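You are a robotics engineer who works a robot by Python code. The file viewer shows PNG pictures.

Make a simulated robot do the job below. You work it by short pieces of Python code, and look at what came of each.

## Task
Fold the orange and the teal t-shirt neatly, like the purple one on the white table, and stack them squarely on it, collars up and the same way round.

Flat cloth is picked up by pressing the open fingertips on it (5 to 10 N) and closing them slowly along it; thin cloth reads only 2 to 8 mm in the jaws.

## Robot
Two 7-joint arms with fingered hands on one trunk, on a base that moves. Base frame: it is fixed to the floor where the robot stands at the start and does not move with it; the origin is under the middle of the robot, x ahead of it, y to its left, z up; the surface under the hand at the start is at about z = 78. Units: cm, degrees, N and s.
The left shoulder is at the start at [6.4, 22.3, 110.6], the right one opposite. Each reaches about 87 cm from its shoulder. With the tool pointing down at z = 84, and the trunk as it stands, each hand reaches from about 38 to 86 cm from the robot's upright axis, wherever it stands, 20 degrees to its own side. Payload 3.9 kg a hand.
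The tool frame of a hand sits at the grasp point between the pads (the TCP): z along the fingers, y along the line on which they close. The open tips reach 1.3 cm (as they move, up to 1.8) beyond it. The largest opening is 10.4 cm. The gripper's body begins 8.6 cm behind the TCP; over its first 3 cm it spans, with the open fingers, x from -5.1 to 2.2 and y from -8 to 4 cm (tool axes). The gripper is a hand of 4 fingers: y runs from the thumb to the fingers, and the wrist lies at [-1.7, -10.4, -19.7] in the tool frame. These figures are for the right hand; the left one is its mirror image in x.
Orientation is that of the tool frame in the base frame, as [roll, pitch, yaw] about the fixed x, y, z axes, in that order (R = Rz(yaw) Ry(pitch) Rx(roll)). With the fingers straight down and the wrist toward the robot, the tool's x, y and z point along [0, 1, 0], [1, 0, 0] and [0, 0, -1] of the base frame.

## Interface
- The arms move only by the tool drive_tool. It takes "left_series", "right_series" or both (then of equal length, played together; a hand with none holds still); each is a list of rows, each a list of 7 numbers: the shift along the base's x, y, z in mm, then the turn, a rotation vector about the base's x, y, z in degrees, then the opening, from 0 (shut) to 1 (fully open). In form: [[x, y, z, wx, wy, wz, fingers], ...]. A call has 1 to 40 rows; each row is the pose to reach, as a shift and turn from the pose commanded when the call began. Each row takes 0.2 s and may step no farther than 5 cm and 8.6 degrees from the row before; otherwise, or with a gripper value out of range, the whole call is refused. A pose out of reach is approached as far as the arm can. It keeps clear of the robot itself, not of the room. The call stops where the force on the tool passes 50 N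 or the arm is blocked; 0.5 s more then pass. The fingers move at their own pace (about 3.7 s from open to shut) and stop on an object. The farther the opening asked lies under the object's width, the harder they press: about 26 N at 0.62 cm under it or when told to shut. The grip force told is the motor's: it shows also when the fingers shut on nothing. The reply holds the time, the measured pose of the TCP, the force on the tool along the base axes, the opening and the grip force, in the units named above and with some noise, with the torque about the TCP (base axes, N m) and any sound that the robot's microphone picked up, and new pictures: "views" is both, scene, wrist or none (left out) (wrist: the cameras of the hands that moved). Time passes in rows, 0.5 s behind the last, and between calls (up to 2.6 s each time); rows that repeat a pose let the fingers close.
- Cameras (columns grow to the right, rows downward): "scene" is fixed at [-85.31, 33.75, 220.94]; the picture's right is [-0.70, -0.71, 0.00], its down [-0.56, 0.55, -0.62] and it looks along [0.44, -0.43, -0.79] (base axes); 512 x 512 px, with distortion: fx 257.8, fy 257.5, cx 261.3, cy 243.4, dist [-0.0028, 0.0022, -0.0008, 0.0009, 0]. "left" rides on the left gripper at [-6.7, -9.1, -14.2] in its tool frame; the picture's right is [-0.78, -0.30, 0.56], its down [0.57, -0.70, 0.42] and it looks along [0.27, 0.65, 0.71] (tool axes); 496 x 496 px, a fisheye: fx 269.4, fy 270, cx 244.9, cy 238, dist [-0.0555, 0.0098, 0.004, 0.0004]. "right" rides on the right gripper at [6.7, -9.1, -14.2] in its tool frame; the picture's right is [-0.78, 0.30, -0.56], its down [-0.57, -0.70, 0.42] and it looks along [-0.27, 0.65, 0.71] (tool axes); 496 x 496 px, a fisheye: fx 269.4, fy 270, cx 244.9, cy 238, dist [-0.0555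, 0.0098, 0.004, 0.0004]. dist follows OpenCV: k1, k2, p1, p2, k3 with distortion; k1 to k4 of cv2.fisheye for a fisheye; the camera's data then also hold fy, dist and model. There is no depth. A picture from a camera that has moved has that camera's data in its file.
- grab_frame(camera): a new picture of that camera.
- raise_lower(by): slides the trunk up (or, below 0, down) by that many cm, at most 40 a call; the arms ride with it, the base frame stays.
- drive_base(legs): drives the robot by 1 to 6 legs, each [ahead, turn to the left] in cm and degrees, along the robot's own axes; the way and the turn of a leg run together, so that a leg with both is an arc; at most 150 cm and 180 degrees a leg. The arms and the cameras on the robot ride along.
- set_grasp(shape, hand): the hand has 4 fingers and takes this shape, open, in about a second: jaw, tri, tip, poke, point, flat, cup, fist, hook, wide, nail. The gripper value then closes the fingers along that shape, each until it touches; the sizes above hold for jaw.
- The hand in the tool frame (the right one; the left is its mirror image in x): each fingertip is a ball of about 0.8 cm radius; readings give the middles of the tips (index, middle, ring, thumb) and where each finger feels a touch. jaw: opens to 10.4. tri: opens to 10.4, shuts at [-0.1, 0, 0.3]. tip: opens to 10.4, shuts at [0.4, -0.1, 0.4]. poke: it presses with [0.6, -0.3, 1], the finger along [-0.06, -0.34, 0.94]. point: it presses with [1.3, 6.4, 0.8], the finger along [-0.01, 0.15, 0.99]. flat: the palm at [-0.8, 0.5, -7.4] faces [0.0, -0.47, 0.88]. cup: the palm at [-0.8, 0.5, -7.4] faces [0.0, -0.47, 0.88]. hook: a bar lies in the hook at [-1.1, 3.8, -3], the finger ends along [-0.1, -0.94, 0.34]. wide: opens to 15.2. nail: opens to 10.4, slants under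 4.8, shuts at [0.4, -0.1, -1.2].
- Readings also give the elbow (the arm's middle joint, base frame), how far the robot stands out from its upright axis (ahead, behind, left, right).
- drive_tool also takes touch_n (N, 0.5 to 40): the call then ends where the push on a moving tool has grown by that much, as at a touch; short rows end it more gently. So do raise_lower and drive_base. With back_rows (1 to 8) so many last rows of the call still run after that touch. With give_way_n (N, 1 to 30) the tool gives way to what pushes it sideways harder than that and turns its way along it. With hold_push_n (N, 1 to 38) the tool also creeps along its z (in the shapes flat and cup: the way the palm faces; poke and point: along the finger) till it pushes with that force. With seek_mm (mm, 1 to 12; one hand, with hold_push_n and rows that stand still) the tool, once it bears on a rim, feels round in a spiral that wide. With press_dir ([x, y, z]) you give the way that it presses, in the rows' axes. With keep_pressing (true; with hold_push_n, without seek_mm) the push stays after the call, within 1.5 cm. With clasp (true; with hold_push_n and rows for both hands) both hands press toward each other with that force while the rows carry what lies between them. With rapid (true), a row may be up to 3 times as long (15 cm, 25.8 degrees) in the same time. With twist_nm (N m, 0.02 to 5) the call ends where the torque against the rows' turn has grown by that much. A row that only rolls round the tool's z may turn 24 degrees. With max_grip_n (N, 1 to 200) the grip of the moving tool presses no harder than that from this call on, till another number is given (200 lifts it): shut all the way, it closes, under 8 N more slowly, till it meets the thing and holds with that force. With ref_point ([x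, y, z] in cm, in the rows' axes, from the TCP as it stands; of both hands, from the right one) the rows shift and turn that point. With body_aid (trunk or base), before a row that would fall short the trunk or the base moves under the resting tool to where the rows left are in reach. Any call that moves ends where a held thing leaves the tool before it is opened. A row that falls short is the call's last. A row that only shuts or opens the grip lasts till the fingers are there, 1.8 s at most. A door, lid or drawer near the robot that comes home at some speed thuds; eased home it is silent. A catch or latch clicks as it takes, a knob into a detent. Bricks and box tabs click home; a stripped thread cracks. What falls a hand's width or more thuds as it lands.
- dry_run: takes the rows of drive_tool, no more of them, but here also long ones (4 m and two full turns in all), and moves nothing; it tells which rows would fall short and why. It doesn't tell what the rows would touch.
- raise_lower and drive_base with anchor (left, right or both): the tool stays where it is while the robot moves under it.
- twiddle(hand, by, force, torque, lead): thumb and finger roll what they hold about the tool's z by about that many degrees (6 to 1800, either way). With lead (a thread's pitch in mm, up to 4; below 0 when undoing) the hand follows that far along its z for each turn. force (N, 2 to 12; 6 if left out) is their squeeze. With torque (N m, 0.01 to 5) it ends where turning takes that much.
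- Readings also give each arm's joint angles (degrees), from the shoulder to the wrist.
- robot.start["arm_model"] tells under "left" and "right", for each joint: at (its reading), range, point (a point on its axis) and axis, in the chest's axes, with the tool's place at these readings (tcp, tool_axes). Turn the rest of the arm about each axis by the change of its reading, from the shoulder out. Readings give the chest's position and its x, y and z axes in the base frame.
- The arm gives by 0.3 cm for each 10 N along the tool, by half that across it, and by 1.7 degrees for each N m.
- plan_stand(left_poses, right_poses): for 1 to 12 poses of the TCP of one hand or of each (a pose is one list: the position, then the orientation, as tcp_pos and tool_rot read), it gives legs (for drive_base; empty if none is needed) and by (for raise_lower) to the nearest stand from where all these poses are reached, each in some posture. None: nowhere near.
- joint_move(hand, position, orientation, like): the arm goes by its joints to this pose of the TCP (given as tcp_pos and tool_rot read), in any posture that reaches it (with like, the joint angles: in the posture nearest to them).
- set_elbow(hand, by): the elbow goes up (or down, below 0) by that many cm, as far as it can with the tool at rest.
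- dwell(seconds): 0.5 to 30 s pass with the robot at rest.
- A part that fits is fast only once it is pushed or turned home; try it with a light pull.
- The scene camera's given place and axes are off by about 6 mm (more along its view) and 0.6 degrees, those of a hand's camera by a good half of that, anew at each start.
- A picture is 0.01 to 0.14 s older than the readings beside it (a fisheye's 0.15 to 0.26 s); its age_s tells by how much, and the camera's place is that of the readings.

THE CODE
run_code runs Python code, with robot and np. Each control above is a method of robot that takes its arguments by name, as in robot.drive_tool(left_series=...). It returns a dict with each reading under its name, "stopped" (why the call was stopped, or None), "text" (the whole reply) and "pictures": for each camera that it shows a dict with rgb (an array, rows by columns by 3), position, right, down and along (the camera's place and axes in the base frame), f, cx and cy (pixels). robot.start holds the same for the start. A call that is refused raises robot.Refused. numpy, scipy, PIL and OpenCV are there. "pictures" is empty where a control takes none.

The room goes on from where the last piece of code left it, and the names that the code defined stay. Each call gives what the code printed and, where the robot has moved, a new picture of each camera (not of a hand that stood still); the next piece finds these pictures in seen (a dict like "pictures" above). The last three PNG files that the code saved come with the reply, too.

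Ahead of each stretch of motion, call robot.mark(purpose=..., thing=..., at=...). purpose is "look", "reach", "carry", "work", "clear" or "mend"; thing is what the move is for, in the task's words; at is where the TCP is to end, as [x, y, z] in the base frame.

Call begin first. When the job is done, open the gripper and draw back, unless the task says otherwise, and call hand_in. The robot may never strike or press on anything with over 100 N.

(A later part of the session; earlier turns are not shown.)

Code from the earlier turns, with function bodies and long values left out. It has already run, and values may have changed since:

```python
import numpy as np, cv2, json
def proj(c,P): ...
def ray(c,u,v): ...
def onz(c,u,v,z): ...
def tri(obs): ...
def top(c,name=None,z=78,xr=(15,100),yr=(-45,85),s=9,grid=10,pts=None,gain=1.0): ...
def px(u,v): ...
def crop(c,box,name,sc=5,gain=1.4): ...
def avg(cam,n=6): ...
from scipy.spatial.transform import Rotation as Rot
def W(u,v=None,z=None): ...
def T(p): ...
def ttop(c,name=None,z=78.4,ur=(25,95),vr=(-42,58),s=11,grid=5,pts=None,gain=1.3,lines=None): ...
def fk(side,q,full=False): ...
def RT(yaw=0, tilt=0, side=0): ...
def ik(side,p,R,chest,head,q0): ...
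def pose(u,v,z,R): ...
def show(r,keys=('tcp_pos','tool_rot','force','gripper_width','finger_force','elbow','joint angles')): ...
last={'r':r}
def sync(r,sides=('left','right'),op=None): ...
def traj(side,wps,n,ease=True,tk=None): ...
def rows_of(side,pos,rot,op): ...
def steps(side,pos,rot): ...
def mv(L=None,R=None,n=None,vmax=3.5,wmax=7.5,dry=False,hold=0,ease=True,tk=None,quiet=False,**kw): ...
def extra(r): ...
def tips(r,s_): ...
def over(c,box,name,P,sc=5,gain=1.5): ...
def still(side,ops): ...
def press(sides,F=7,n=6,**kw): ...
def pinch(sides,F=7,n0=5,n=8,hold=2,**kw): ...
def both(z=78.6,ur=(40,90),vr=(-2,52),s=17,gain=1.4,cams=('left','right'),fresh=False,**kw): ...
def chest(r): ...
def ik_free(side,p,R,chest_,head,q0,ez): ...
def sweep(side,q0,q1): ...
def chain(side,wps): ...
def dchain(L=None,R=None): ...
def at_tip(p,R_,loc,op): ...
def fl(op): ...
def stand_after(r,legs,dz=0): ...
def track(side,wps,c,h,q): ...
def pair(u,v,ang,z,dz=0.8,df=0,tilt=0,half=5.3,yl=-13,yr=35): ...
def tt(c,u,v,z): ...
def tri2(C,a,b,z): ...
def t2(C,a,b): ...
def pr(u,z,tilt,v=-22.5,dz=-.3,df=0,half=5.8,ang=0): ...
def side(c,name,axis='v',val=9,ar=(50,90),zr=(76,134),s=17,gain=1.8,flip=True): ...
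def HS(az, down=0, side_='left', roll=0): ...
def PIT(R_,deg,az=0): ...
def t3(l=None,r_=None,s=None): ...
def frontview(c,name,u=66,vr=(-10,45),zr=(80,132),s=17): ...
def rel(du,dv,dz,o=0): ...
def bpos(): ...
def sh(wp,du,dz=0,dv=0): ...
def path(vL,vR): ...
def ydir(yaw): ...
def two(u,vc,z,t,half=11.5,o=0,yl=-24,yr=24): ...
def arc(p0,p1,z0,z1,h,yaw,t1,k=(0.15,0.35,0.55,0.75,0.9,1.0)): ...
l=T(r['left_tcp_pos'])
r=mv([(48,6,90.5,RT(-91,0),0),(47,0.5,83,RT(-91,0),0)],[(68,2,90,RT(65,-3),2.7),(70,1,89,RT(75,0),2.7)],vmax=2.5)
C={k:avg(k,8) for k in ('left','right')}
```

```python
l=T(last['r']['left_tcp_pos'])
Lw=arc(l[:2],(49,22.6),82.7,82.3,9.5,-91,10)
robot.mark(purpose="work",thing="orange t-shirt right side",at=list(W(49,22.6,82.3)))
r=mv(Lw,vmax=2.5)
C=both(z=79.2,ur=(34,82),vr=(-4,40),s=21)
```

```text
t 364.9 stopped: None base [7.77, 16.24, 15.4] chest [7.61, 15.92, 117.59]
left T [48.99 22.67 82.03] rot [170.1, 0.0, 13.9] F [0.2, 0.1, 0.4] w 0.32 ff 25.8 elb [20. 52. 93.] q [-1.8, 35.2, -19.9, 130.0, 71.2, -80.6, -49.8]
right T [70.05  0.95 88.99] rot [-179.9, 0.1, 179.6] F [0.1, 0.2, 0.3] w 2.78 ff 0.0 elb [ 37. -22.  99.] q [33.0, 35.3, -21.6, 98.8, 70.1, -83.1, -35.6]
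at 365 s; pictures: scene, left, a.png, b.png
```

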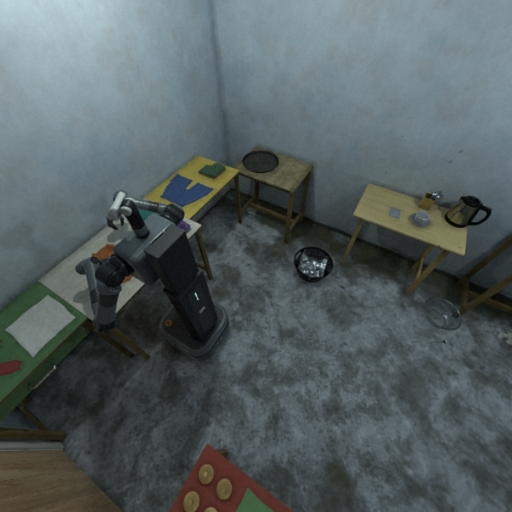

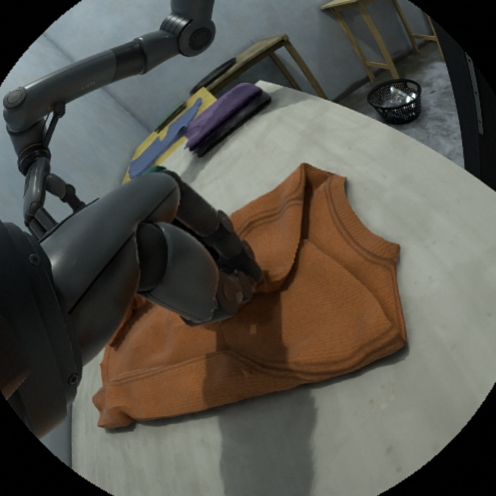

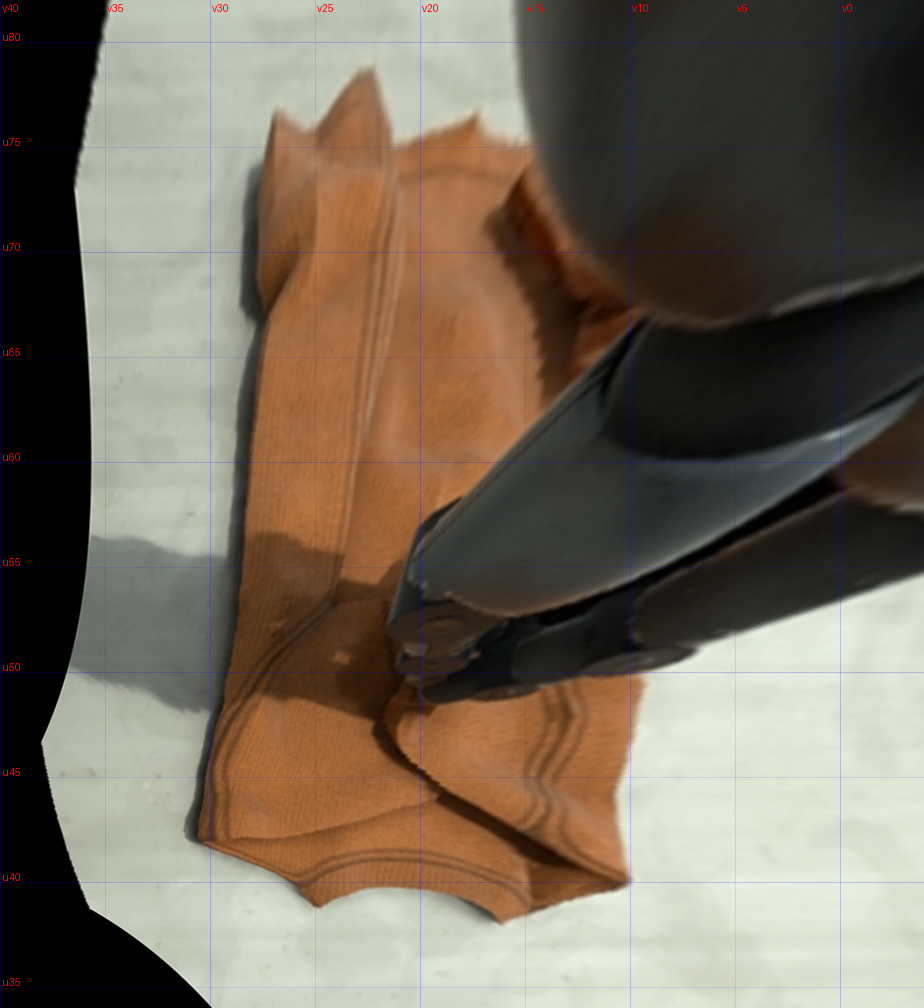

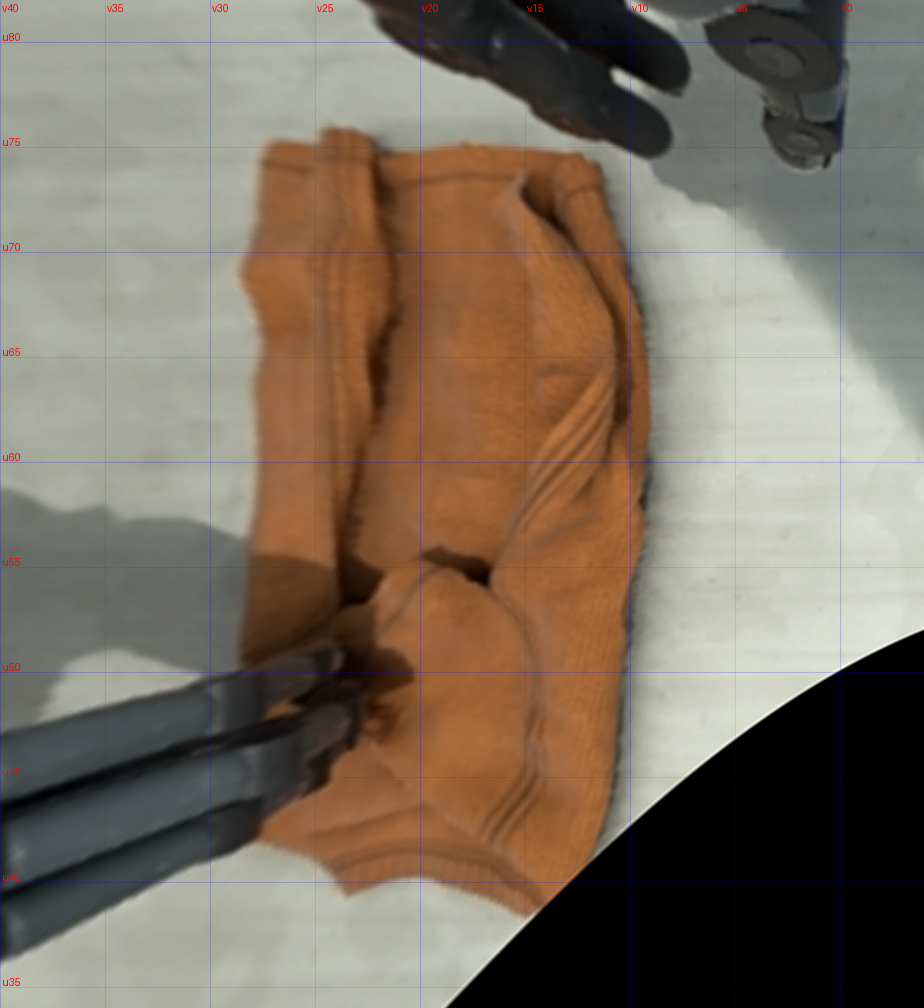

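```python
r=mv([(48.3,24.8,83,RT(-93,10),0),(47.8,26.3,82.4,RT(-95,10),0)],n=6)
C=both(z=79.2,ur=(34,82),vr=(-4,40),s=21)
```

```text
t 366.5 stopped: None base [7.77, 16.24, 15.4] chest [7.62, 15.93, 117.59]
left T [47.81 26.36 82.12] rot [169.9, 0.2, 9.9] F [0.2, -0.3, 0.0] w 0.32 ff 25.7 elb [19. 53. 95.] q [-4.5, 38.8, -14.2, 130.1, 78.8, -83.9, -56.4]
right T [70.05  0.96 88.99] rot [-179.9, 0.1, 179.7] F [0.1, 0.1, 0.1] w 2.78 ff 0.0 elb [ 37. -22.  99.] q [33.0, 35.3, -21.6, 98.8, 70.1, -83.1, -35.6]
at 367 s; pictures: scene, left, a.png, b.png
```

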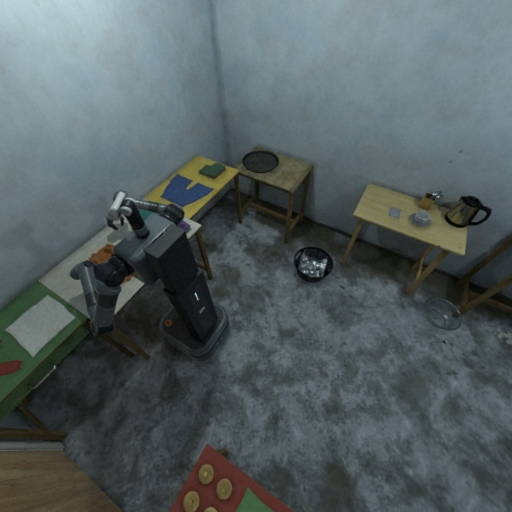

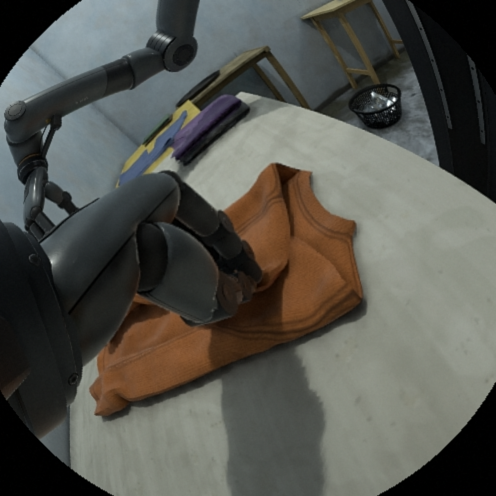

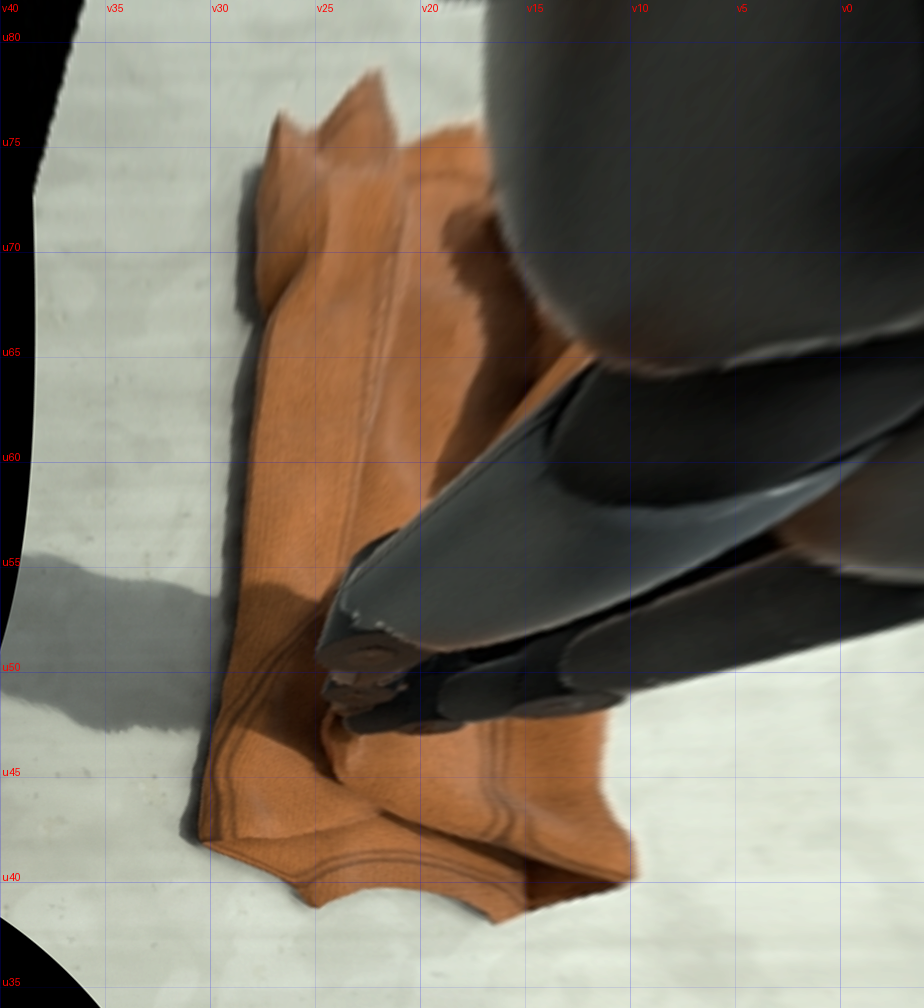

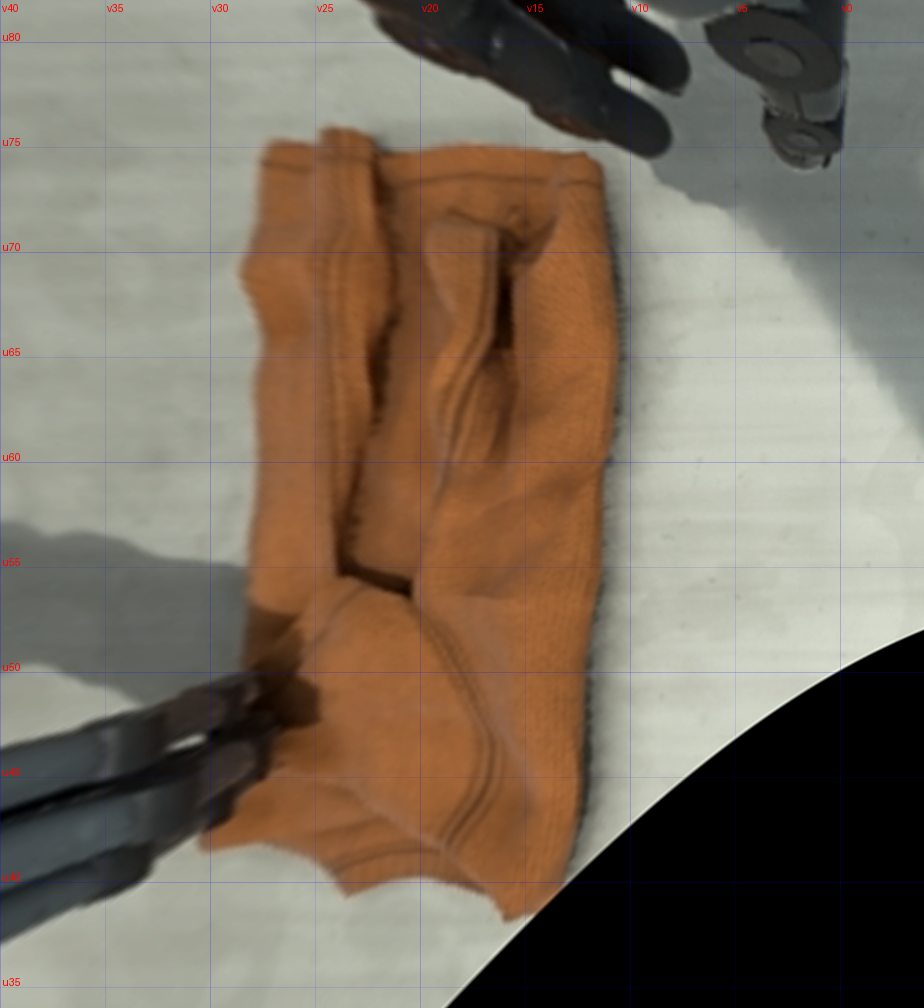

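```python
robot.mark(purpose="clear",thing="orange t-shirt",at=list(W(49,30,92)))
RL=RT(-95,10)
r=mv([(47.8,26.4,81.4,RL,0),(47.8,27.4,81.4,RL,3.2)],n=7,hold=3,quiet=True)
r=mv([(47.8,27.4,86.5,RL,3.2)],[(69.5,8,86,RT(80,0),1.5)],n=6)
C=both(z=79.2,ur=(34,82),vr=(-4,40),s=21)
```

```text
t 370.5 stopped: None base [7.77, 16.24, 15.4] chest [7.61, 15.94, 117.58]
left T [47.82 27.49 86.24] rot [170.0, 0.2, 9.9] F [0.2, -0.1, 0.3] w 3.07 ff 0.0 elb [19. 54. 95.] q [-3.4, 40.3, -8.8, 133.9, 83.6, -87.8, -52.4]
right T [69.52  8.01 86.04] rot [-179.9, 0.1, -175.2] F [0.2, 0.3, 0.0] w 1.54 ff 0.1 elb [ 39. -19.  99.] q [36.0, 28.7, -29.1, 94.8, 66.6, -79.7, -36.6]
at 370 s; pictures: scene, right, left, a.png, b.png
```

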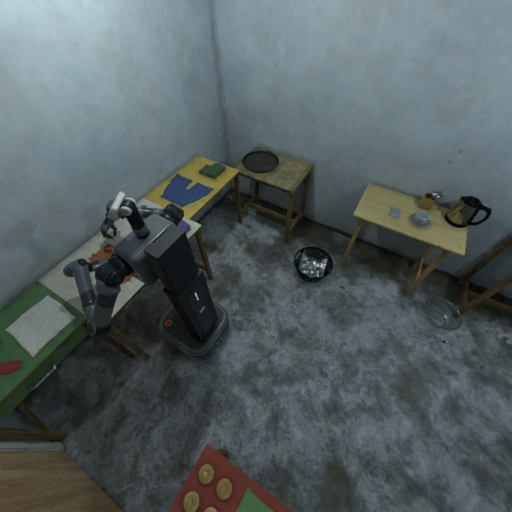

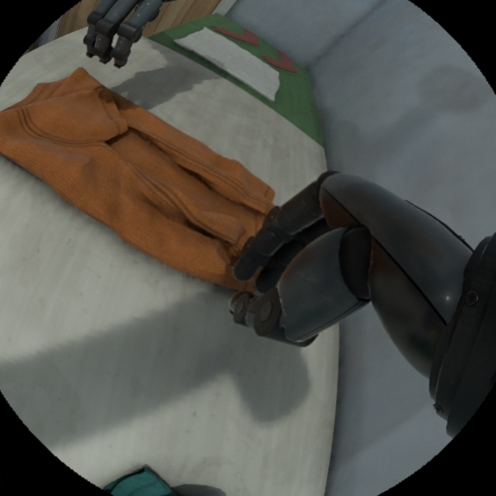

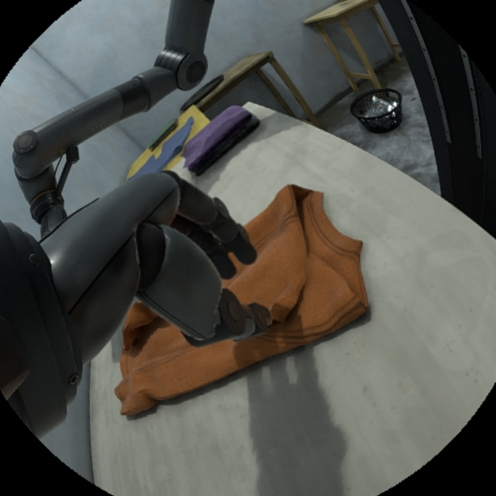

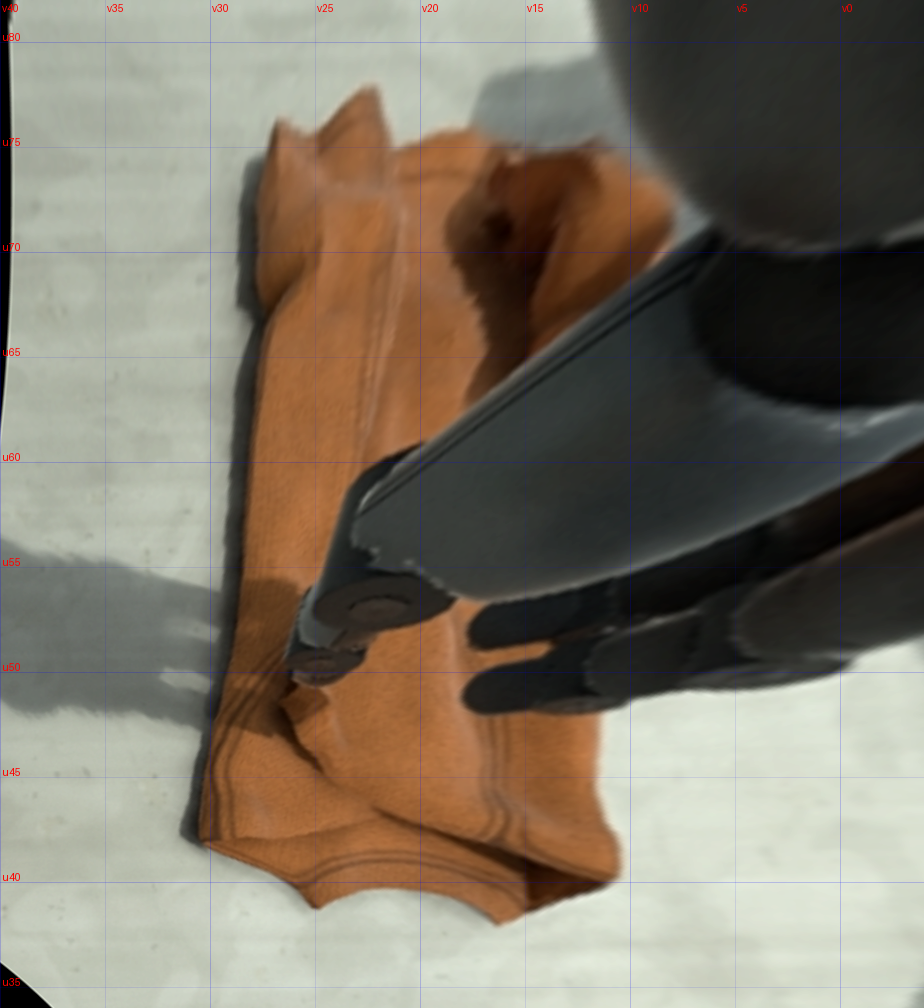

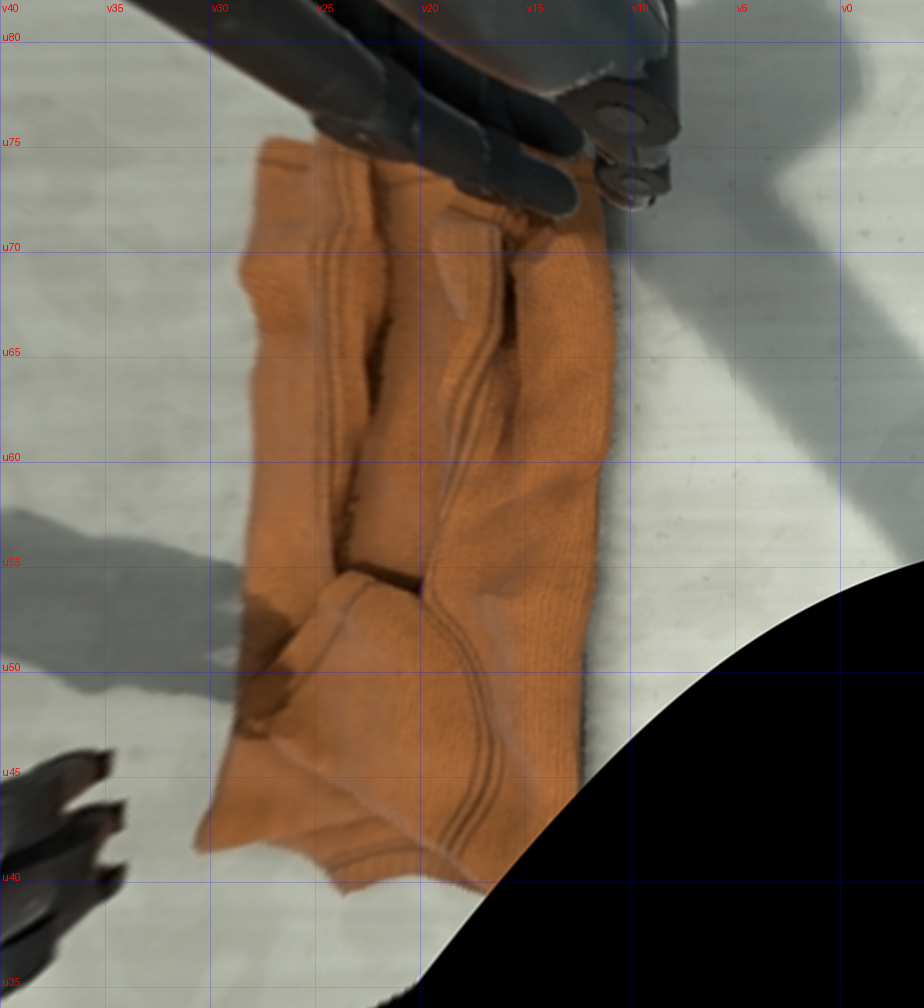

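```python
robot.mark(purpose="work",thing="orange t-shirt hem corner",at=list(W(72.5,19,80.7)))
Rw=[(68.5,11.3,82.2,RT(75,0),0.6),(69.8,14.8,81.0,RT(72,0),0.6),(72.3,18.8,80.6,RT(70,0),0.6),(73,19.6,84,RT(68,0),0.8),(68,12,91,RT(55,-5),2.0),(56,6,95,RT(35,-10),2.7)]
Lw=[(48,28,88,RT(-88,8),3.2),(49,29,90,RT(-80,5),3.0),(50,30,92,RT(-70,0),3.0),(51,31,93,RT(-62,-2),3.0),(52,31.5,94,RT(-50,-6),2.7),(53,32,95,RT(-40,-10),2.7)]
d=mv(Lw,Rw,dry=True,vmax=3)
if 'every row' in d['text']:
    r=mv(Lw,Rw,vmax=3)
    C=both(z=79.2,ur=(34,82),vr=(-4,40),s=21)
```

```text
rows 32 [[0.6, 2.8], [2.9, 3.8]] every row is in reach
left fingertips at the last pose, as now bent (base frame): [[44.6, 42.8, 93.9], [45.5, 44.6, 93.9], [46.5, 46.5, 94.3], [40.8, 45.6, 94.9]]
right fingertips at the last pose, as now bent (base frame): [[52.7, 21.5, 94.5], [54.3, 20.5, 94.4], [56.0, 19.4, 94.7], [52.0, 19.4, 95.0]]
t 377.3 stopped: None base [7.77, 16.24, 15.4] chest [7.58, 15.9, 117.56]
left T [52.93 32.02 94.73] rot [-169.9, 0.5, 64.7] F [0.1, -0.1, 0.2] w 2.67 ff 0.0 elb [25. 53. 95.] q [8.0, 36.8, -9.7, 142.9, 49.5, -103.9, 7.5]
right T [56.    5.94 95.02] rot [-170.3, -0.2, 140.0] F [0.2, 0.5, 0.1] w 2.64 ff 0.1 elb [ 33. -21.  95.] q [22.7, 29.4, -29.4, 135.8, 36.1, -105.0, 24.6]
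at 377 s; pictures: scene, right, left, a.png, b.png
```

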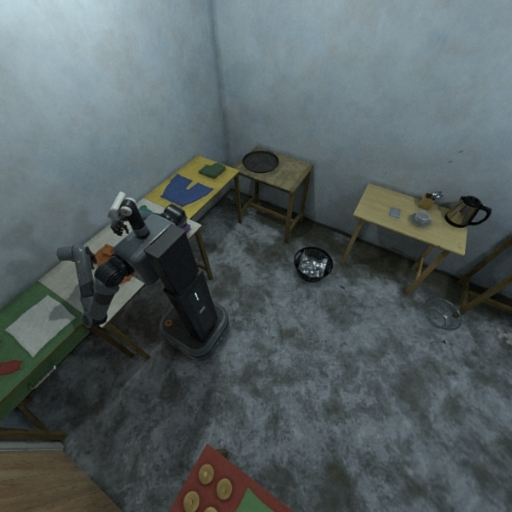

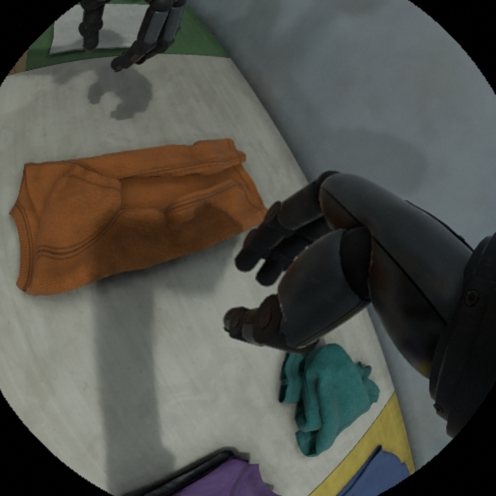

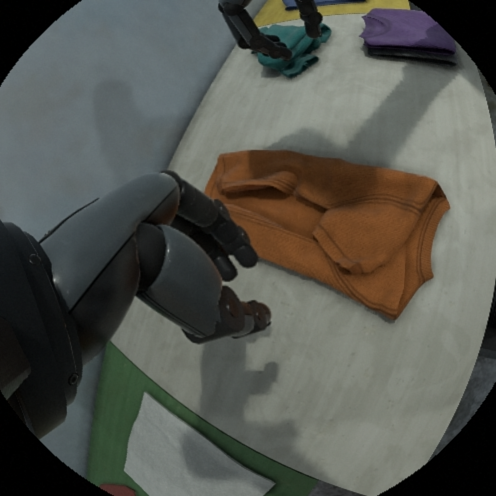

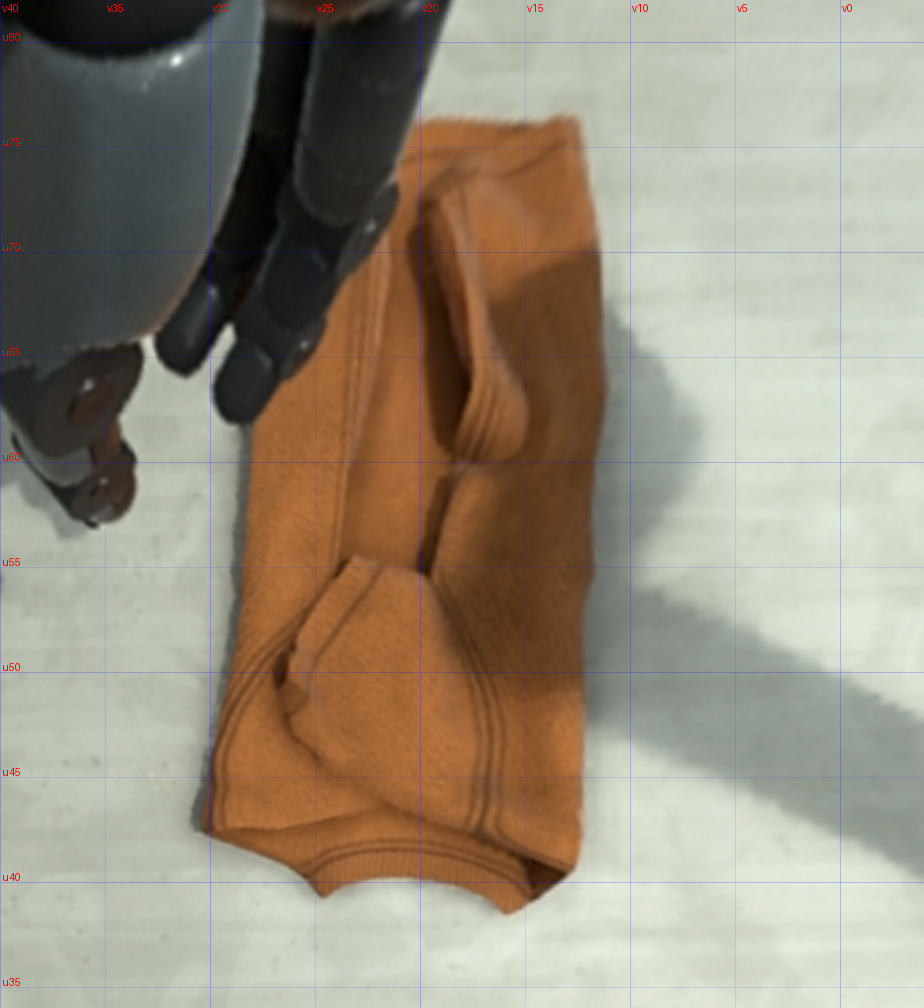

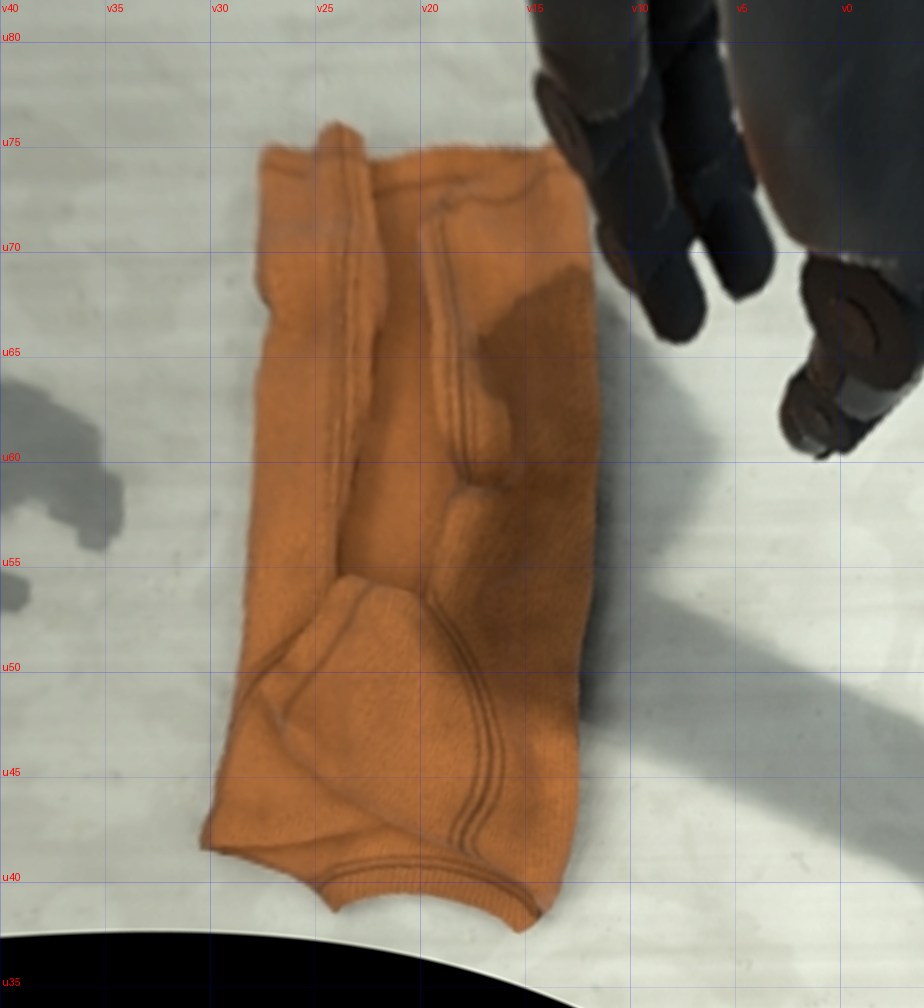

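```python
def tostand(wp,bu,bv,h,cz):
    (u0,v0),h0,cz0=bpos();a=np.radians(h0-h);R2=np.array([[np.cos(a),-np.sin(a)],[np.sin(a),np.cos(a)]])
    Rz=Rot.from_euler('z',h0-h,degrees=True).as_matrix();out=[]
    for w in wp:
        p=R2@(np.array(w[:2])-[bu,bv])+[u0,v0];out.append((p[0],p[1],w[2]+cz0-cz,Rz@w[3],w[4]))
    return out
def dstand(L,R,bu,bv,h,cz):
    ser={k+'_series':chain(k,tostand(v,bu,bv,h,cz)) for k,v in(('left',L),('right',R)) if v is not None}
    t=robot.dry_run(**ser)['text'];return [l[:150] for l in t.split('\n') if 'fingertips' not in l]
def slay(vc=-22.4,half=6.6,yl=-26,yr=26):
    base=[(54,120,42),(52,114.5,38),(44,108,28),(34,98,12),(38,96,0),(46,91,-15),(51,85,-28),(55,85,-28)]
    return [(u,vc+half,z,RT(yl,t),0) for u,z,t in base],[(u,vc-half,z,RT(yr,t),0) for u,z,t in base]
Lw,Rw=slay()
for st in ((-1,13.3,-30,117.5),(-1,13.3,-40,117.5),(-1,13.3,-40,124.5),(-6,13.3,-35,117.5),(-6,13.3,-35,124.5),(-14,-22,0,117.5),(-14,-22,0,124.5),(-10,0,-20,120)):
    print(st,dstand(Lw,Rw,*st))
```

```text
(-1, 13.3, -30, 117.5) ['right hand would fall short: row 8 (row 8: the arm is stretched; short by 0.4 cm and 0.0 degrees; the last pose is in reach with the trunk moved by -5']
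(-1, 13.3, -40, 117.5) ['right hand would fall short: row 7, 8 (row 7: the arm is stretched; short by 0.5 cm and 1.0 degrees; no clear posture reaches the last pose from here;']
(-1, 13.3, -40, 124.5) ['right hand would fall short: row 7, 8 (row 7: the arm is stretched; short by 1.9 cm and 3.0 degrees; no clear posture reaches the last pose from here;']
(-6, 13.3, -35, 117.5) ['right hand would fall short: row 7, 8 (row 7: the arm is stretched; short by 2.8 cm and 5.0 degrees; no clear posture reaches the last pose from here;']
(-6, 13.3, -35, 124.5) ['right hand would fall short: row 7, 8 (row 7: the arm is stretched; short by 3.9 cm and 6.0 degrees; no clear posture reaches the last pose from here;']
(-14, -22, 0, 117.5) ['left hand would fall short: row 8 (row 8: the arm would meet the other arm; short by 2.1 cm and 0.0 degrees; another posture of the arm reaches the la']
(-14, -22, 0, 124.5) ['left hand would fall short: row 7, 8 (row 7: the arm would meet the other arm; short by 0.4 cm and 1.0 degrees; the last pose is in reach with the tru', 'right hand would fall short: row 8 (row 8: the arm is stretched; short by 1.0 cm and 0.0 degrees; the last pose is in reach with the trunk moved by -5']
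(-10, 0, -20, 120) ['right hand would fall short: row 8 (row 8: the arm is stretched; short by 2.8 cm and 0.0 degrees; no clear posture reaches the last pose from here; it']
at 377 s; pictures: scene
```

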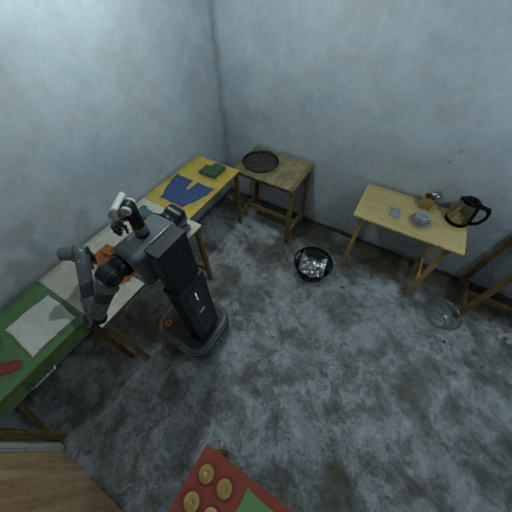

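```python
def slay(vc=-22.4,half=6.7,yl=-28,yr=28):
    base=[(54,120,42),(52,114.5,38),(44,108,28),(34,98,12),(38,96,0),(46,91,-14),(51,85,-25),(55,85,-25)]
    return [(u,vc+half,z,RT(yl,t),0) for u,z,t in base],[(u,vc-half,z,RT(yr,t),0) for u,z,t in base]
Lw,Rw=slay()
PL=[(42.6,27.8,79.7,RT(-27,0),0),(50,27.8,98,RT(-27,20),0),(60,25,118,RT(-27,42),0)]
PR=[(40.5,14.6,79.2,RT(27,0),0),(49,14.6,99,RT(27,20),0),(60,11.6,119,RT(27,42),0)]
for st in ((-1,13.3,-25,117.5),(2,12,-25,117.5),(2,12,-32,117.5),(4,11,-28,117.5),(-1,13.3,-15,117.5),(-1,13.3,-28,114),(1,13.3,-20,117.5)):
    print(st,dstand(Lw,Rw,*st))
for st in ((-1,13.3,0,117.5),(-3,13.3,0,117.5),(-1,13.3,-15,117.5),(-3,16,-22,117.5),(-1,13.3,0,124)):
    print('pick',st,dstand(PL,PR,*st))
```

```text
(-1, 13.3, -25, 117.5) ['every row is in reach']
(2, 12, -25, 117.5) ['every row is in reach']
(2, 12, -32, 117.5) ['every row is in reach']
(4, 11, -28, 117.5) ['every row is in reach']
(-1, 13.3, -15, 117.5) ['every row is in reach']
(-1, 13.3, -28, 114) ['every row is in reach']
(1, 13.3, -20, 117.5) ['every row is in reach']
pick (-1, 13.3, 0, 117.5) ['every row is in reach']
pick (-3, 13.3, 0, 117.5) ['every row is in reach']
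pick (-1, 13.3, -15, 117.5) ["left hand would fall short: row 2, 3 (row 2: the arm would meet the robot's body; short by 11.2 cm and 11.0 degrees; another posture of the arm reache"]
pick (-3, 16, -22, 117.5) ["left hand would fall short: row 2, 3 (row 2: the arm would meet the robot's body; short by 11.9 cm and 12.0 degrees; another posture of the arm reache"]
pick (-1, 13.3, 0, 124) ['every row is in reach']
at 377 s; pictures: scene
```

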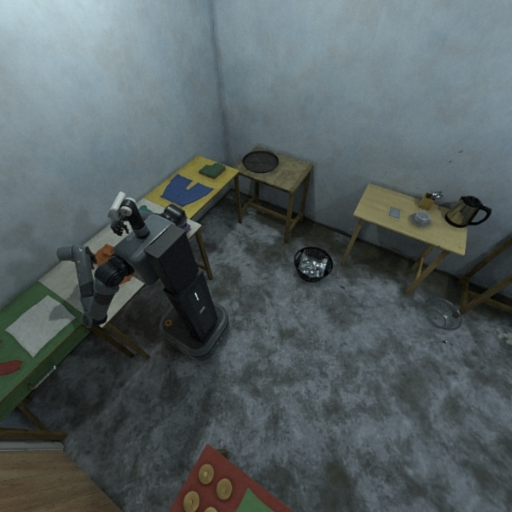

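```python
robot.mark(purpose="reach",thing="orange t-shirt shoulders",at=list(W(42.5,27.8,80)))
r=robot.drive_base(legs=[[-12.3,0]]);last['r']=r;sync(r);print(bpos())
YL,YR=-27,27
pL=np.array([40.7,28.5])+1.95*ydir(YL);pR=np.array([38.5,13.8])+1.95*ydir(YR);print(pL,pR)
Lw=[(pL[0],pL[1],84.5,RT(YL,0),2.4)];Rw=[(pR[0],pR[1],84.5,RT(YR,0),2.4)]
d=mv(Lw,Rw,dry=True)
if 'every row' in d['text']:
    r=mv(Lw,Rw)
    TP=[T(p) for s_ in ('left','right') for p in tips(r,s_)]
    C=both(z=79.0,ur=(32,58),vr=(4,38),s=29,pts=TP)
```

```text
(array([-1.3, 13.1]), np.float64(0.7), 117.56)
[42.43746272 27.61471853] [40.23746272 14.68528147]
rows 6 [[2.3, 3.4], [2.9, 2.7]] every row is in reach
left fingertips at the last pose, as now bent (base frame): [[35.9, 36.3, 84.1], [36.4, 38.2, 84.1], [36.8, 40.2, 84.5], [31.9, 38.1, 84.2]]
right fingertips at the last pose, as now bent (base frame): [[36.1, 26.6, 84.0], [37.5, 25.1, 84.0], [38.9, 23.7, 84.4], [33.6, 23.1, 84.1]]
t 380.6 stopped: None base [-4.65, 12.34, 15.6] chest [-4.49, 12.57, 117.57]
left T [42.46 27.6  84.46] rot [180.0, 0.1, 77.6] F [0.3, 0.0, 0.4] w 2.44 ff 0.0 elb [ 5. 50. 92.] q [-5.4, 32.0, -26.4, 136.4, 19.0, -77.3, 14.3]
right T [40.32 14.73 84.42] rot [-179.7, 0.0, 132.0] F [0.2, 0.0, 0.3] w 2.49 ff 0.1 elb [ 15. -19.  91.] q [12.3, 25.7, -54.6, 129.1, 2.4, -83.9, 39.4]
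at 381 s; pictures: scene, right, left, a.png, b.png
```

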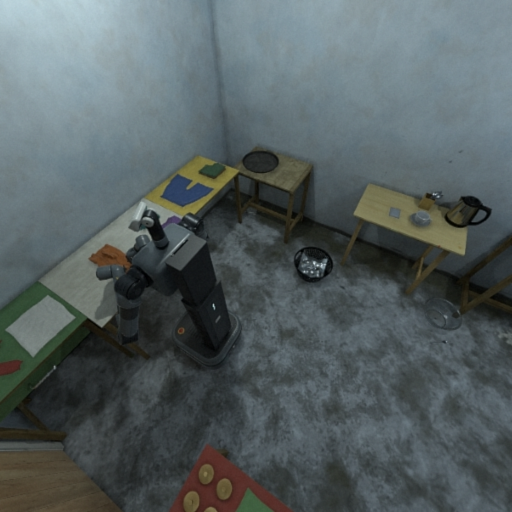

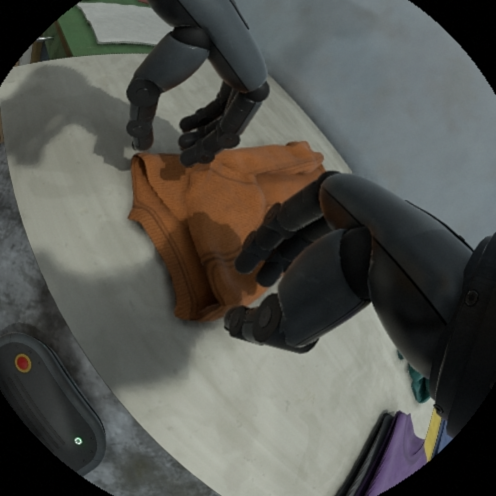

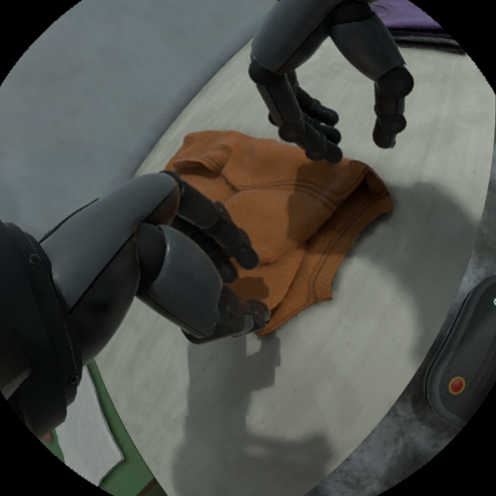

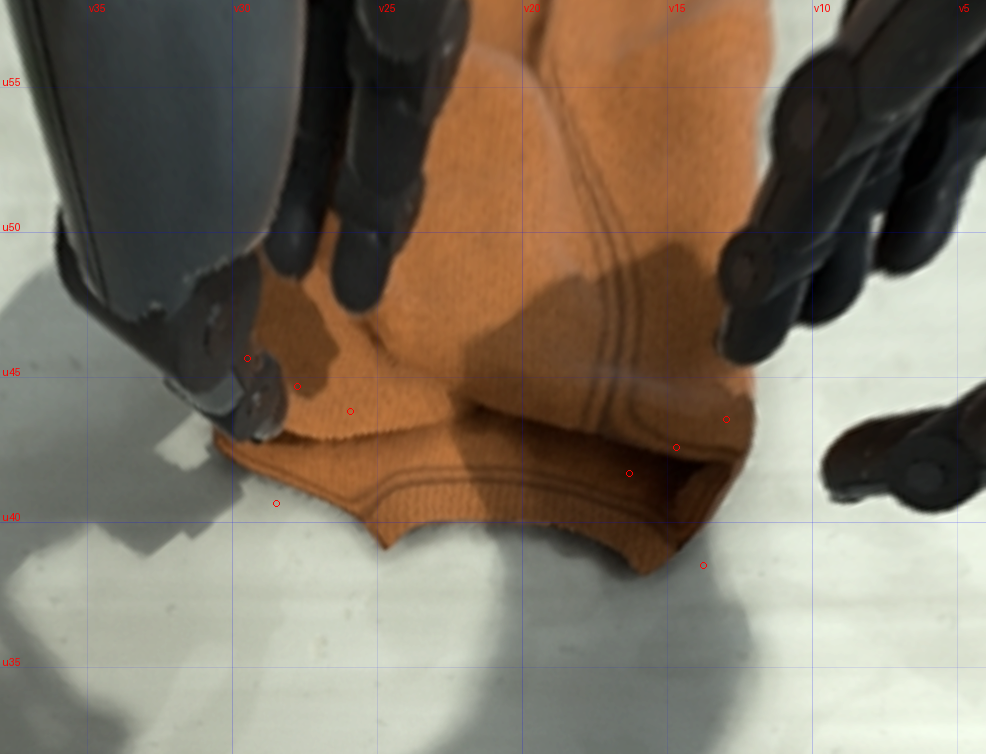

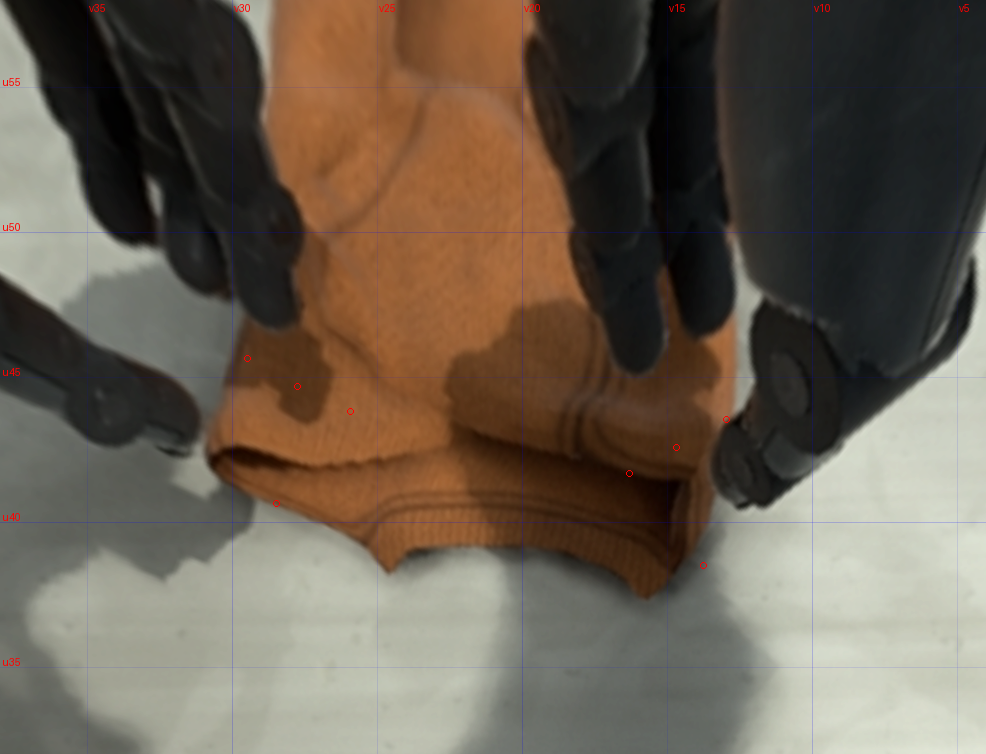

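```python
r=mv([(pL[0]+0.1,pL[1]-0.1,80.5,RT(YL,0),2.4)],[(pR[0]+0.4,pR[1]-0.1,80.0,RT(YR,0),2.5)],n=5,quiet=True)
r=pinch(['left','right'],F=7,n=7);show(r)
robot.mark(purpose="carry",thing="orange t-shirt",at=list(W(51,-16,85)))
l=T(r['left_tcp_pos']);q=T(r['right_tcp_pos'])
r=mv([(l[0]+2,l[1],88,RT(YL,8),0)],[(q[0]+3,q[1],88.3,RT(YR,8),0)],n=6)
C={k:avg(k,2) for k in ('left','right')}
crop(C['right'],(40,90,340,380),'a.png',sc=3.2,gain=1.9);crop(C['left'],(156,90,456,380),'b.png',sc=3.2,gain=1.9)
```

```text
t 386.5 stopped: None base [-4.65, 12.34, 15.6] chest [-4.59, 12.51, 117.59]
left T [42.72 27.42 79.89] rot [179.5, 0.1, 77.6] F [1.8, -0.8, 6.7] w 0.32 ff 26.2 elb [ 4. 49. 92.] q [-8.0, 31.4, -28.9, 130.5, 15.9, -69.0, 12.9]
right T [40.77 14.68 79.24] rot [179.8, -0.1, 132.1] F [1.3, 1.6, 7.6] w 0.67 ff 26.1 elb [ 13. -19.  91.] q [9.3, 26.6, -56.3, 122.4, -0.7, -74.3, 40.0]
t 388.4 stopped: None base [-4.65, 12.34, 15.6] chest [-4.5, 12.59, 117.54]
left T [44.66 27.53 87.68] rot [172.6, -0.1, 77.9] F [0.0, -0.3, 0.0] w 0.29 ff 25.8 elb [ 5. 50. 92.] q [-5.1, 32.1, -23.7, 138.2, 19.2, -72.6, 13.9]
right T [43.77 14.54 87.95] rot [172.4, 0.2, 131.8] F [0.1, 0.3, 0.0] w 0.32 ff 26.2 elb [ 15. -19.  92.] q [13.6, 26.1, -51.1, 130.0, 0.8, -79.4, 38.1]
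at 389 s; pictures: scene, right, left, a.png, b.png
```

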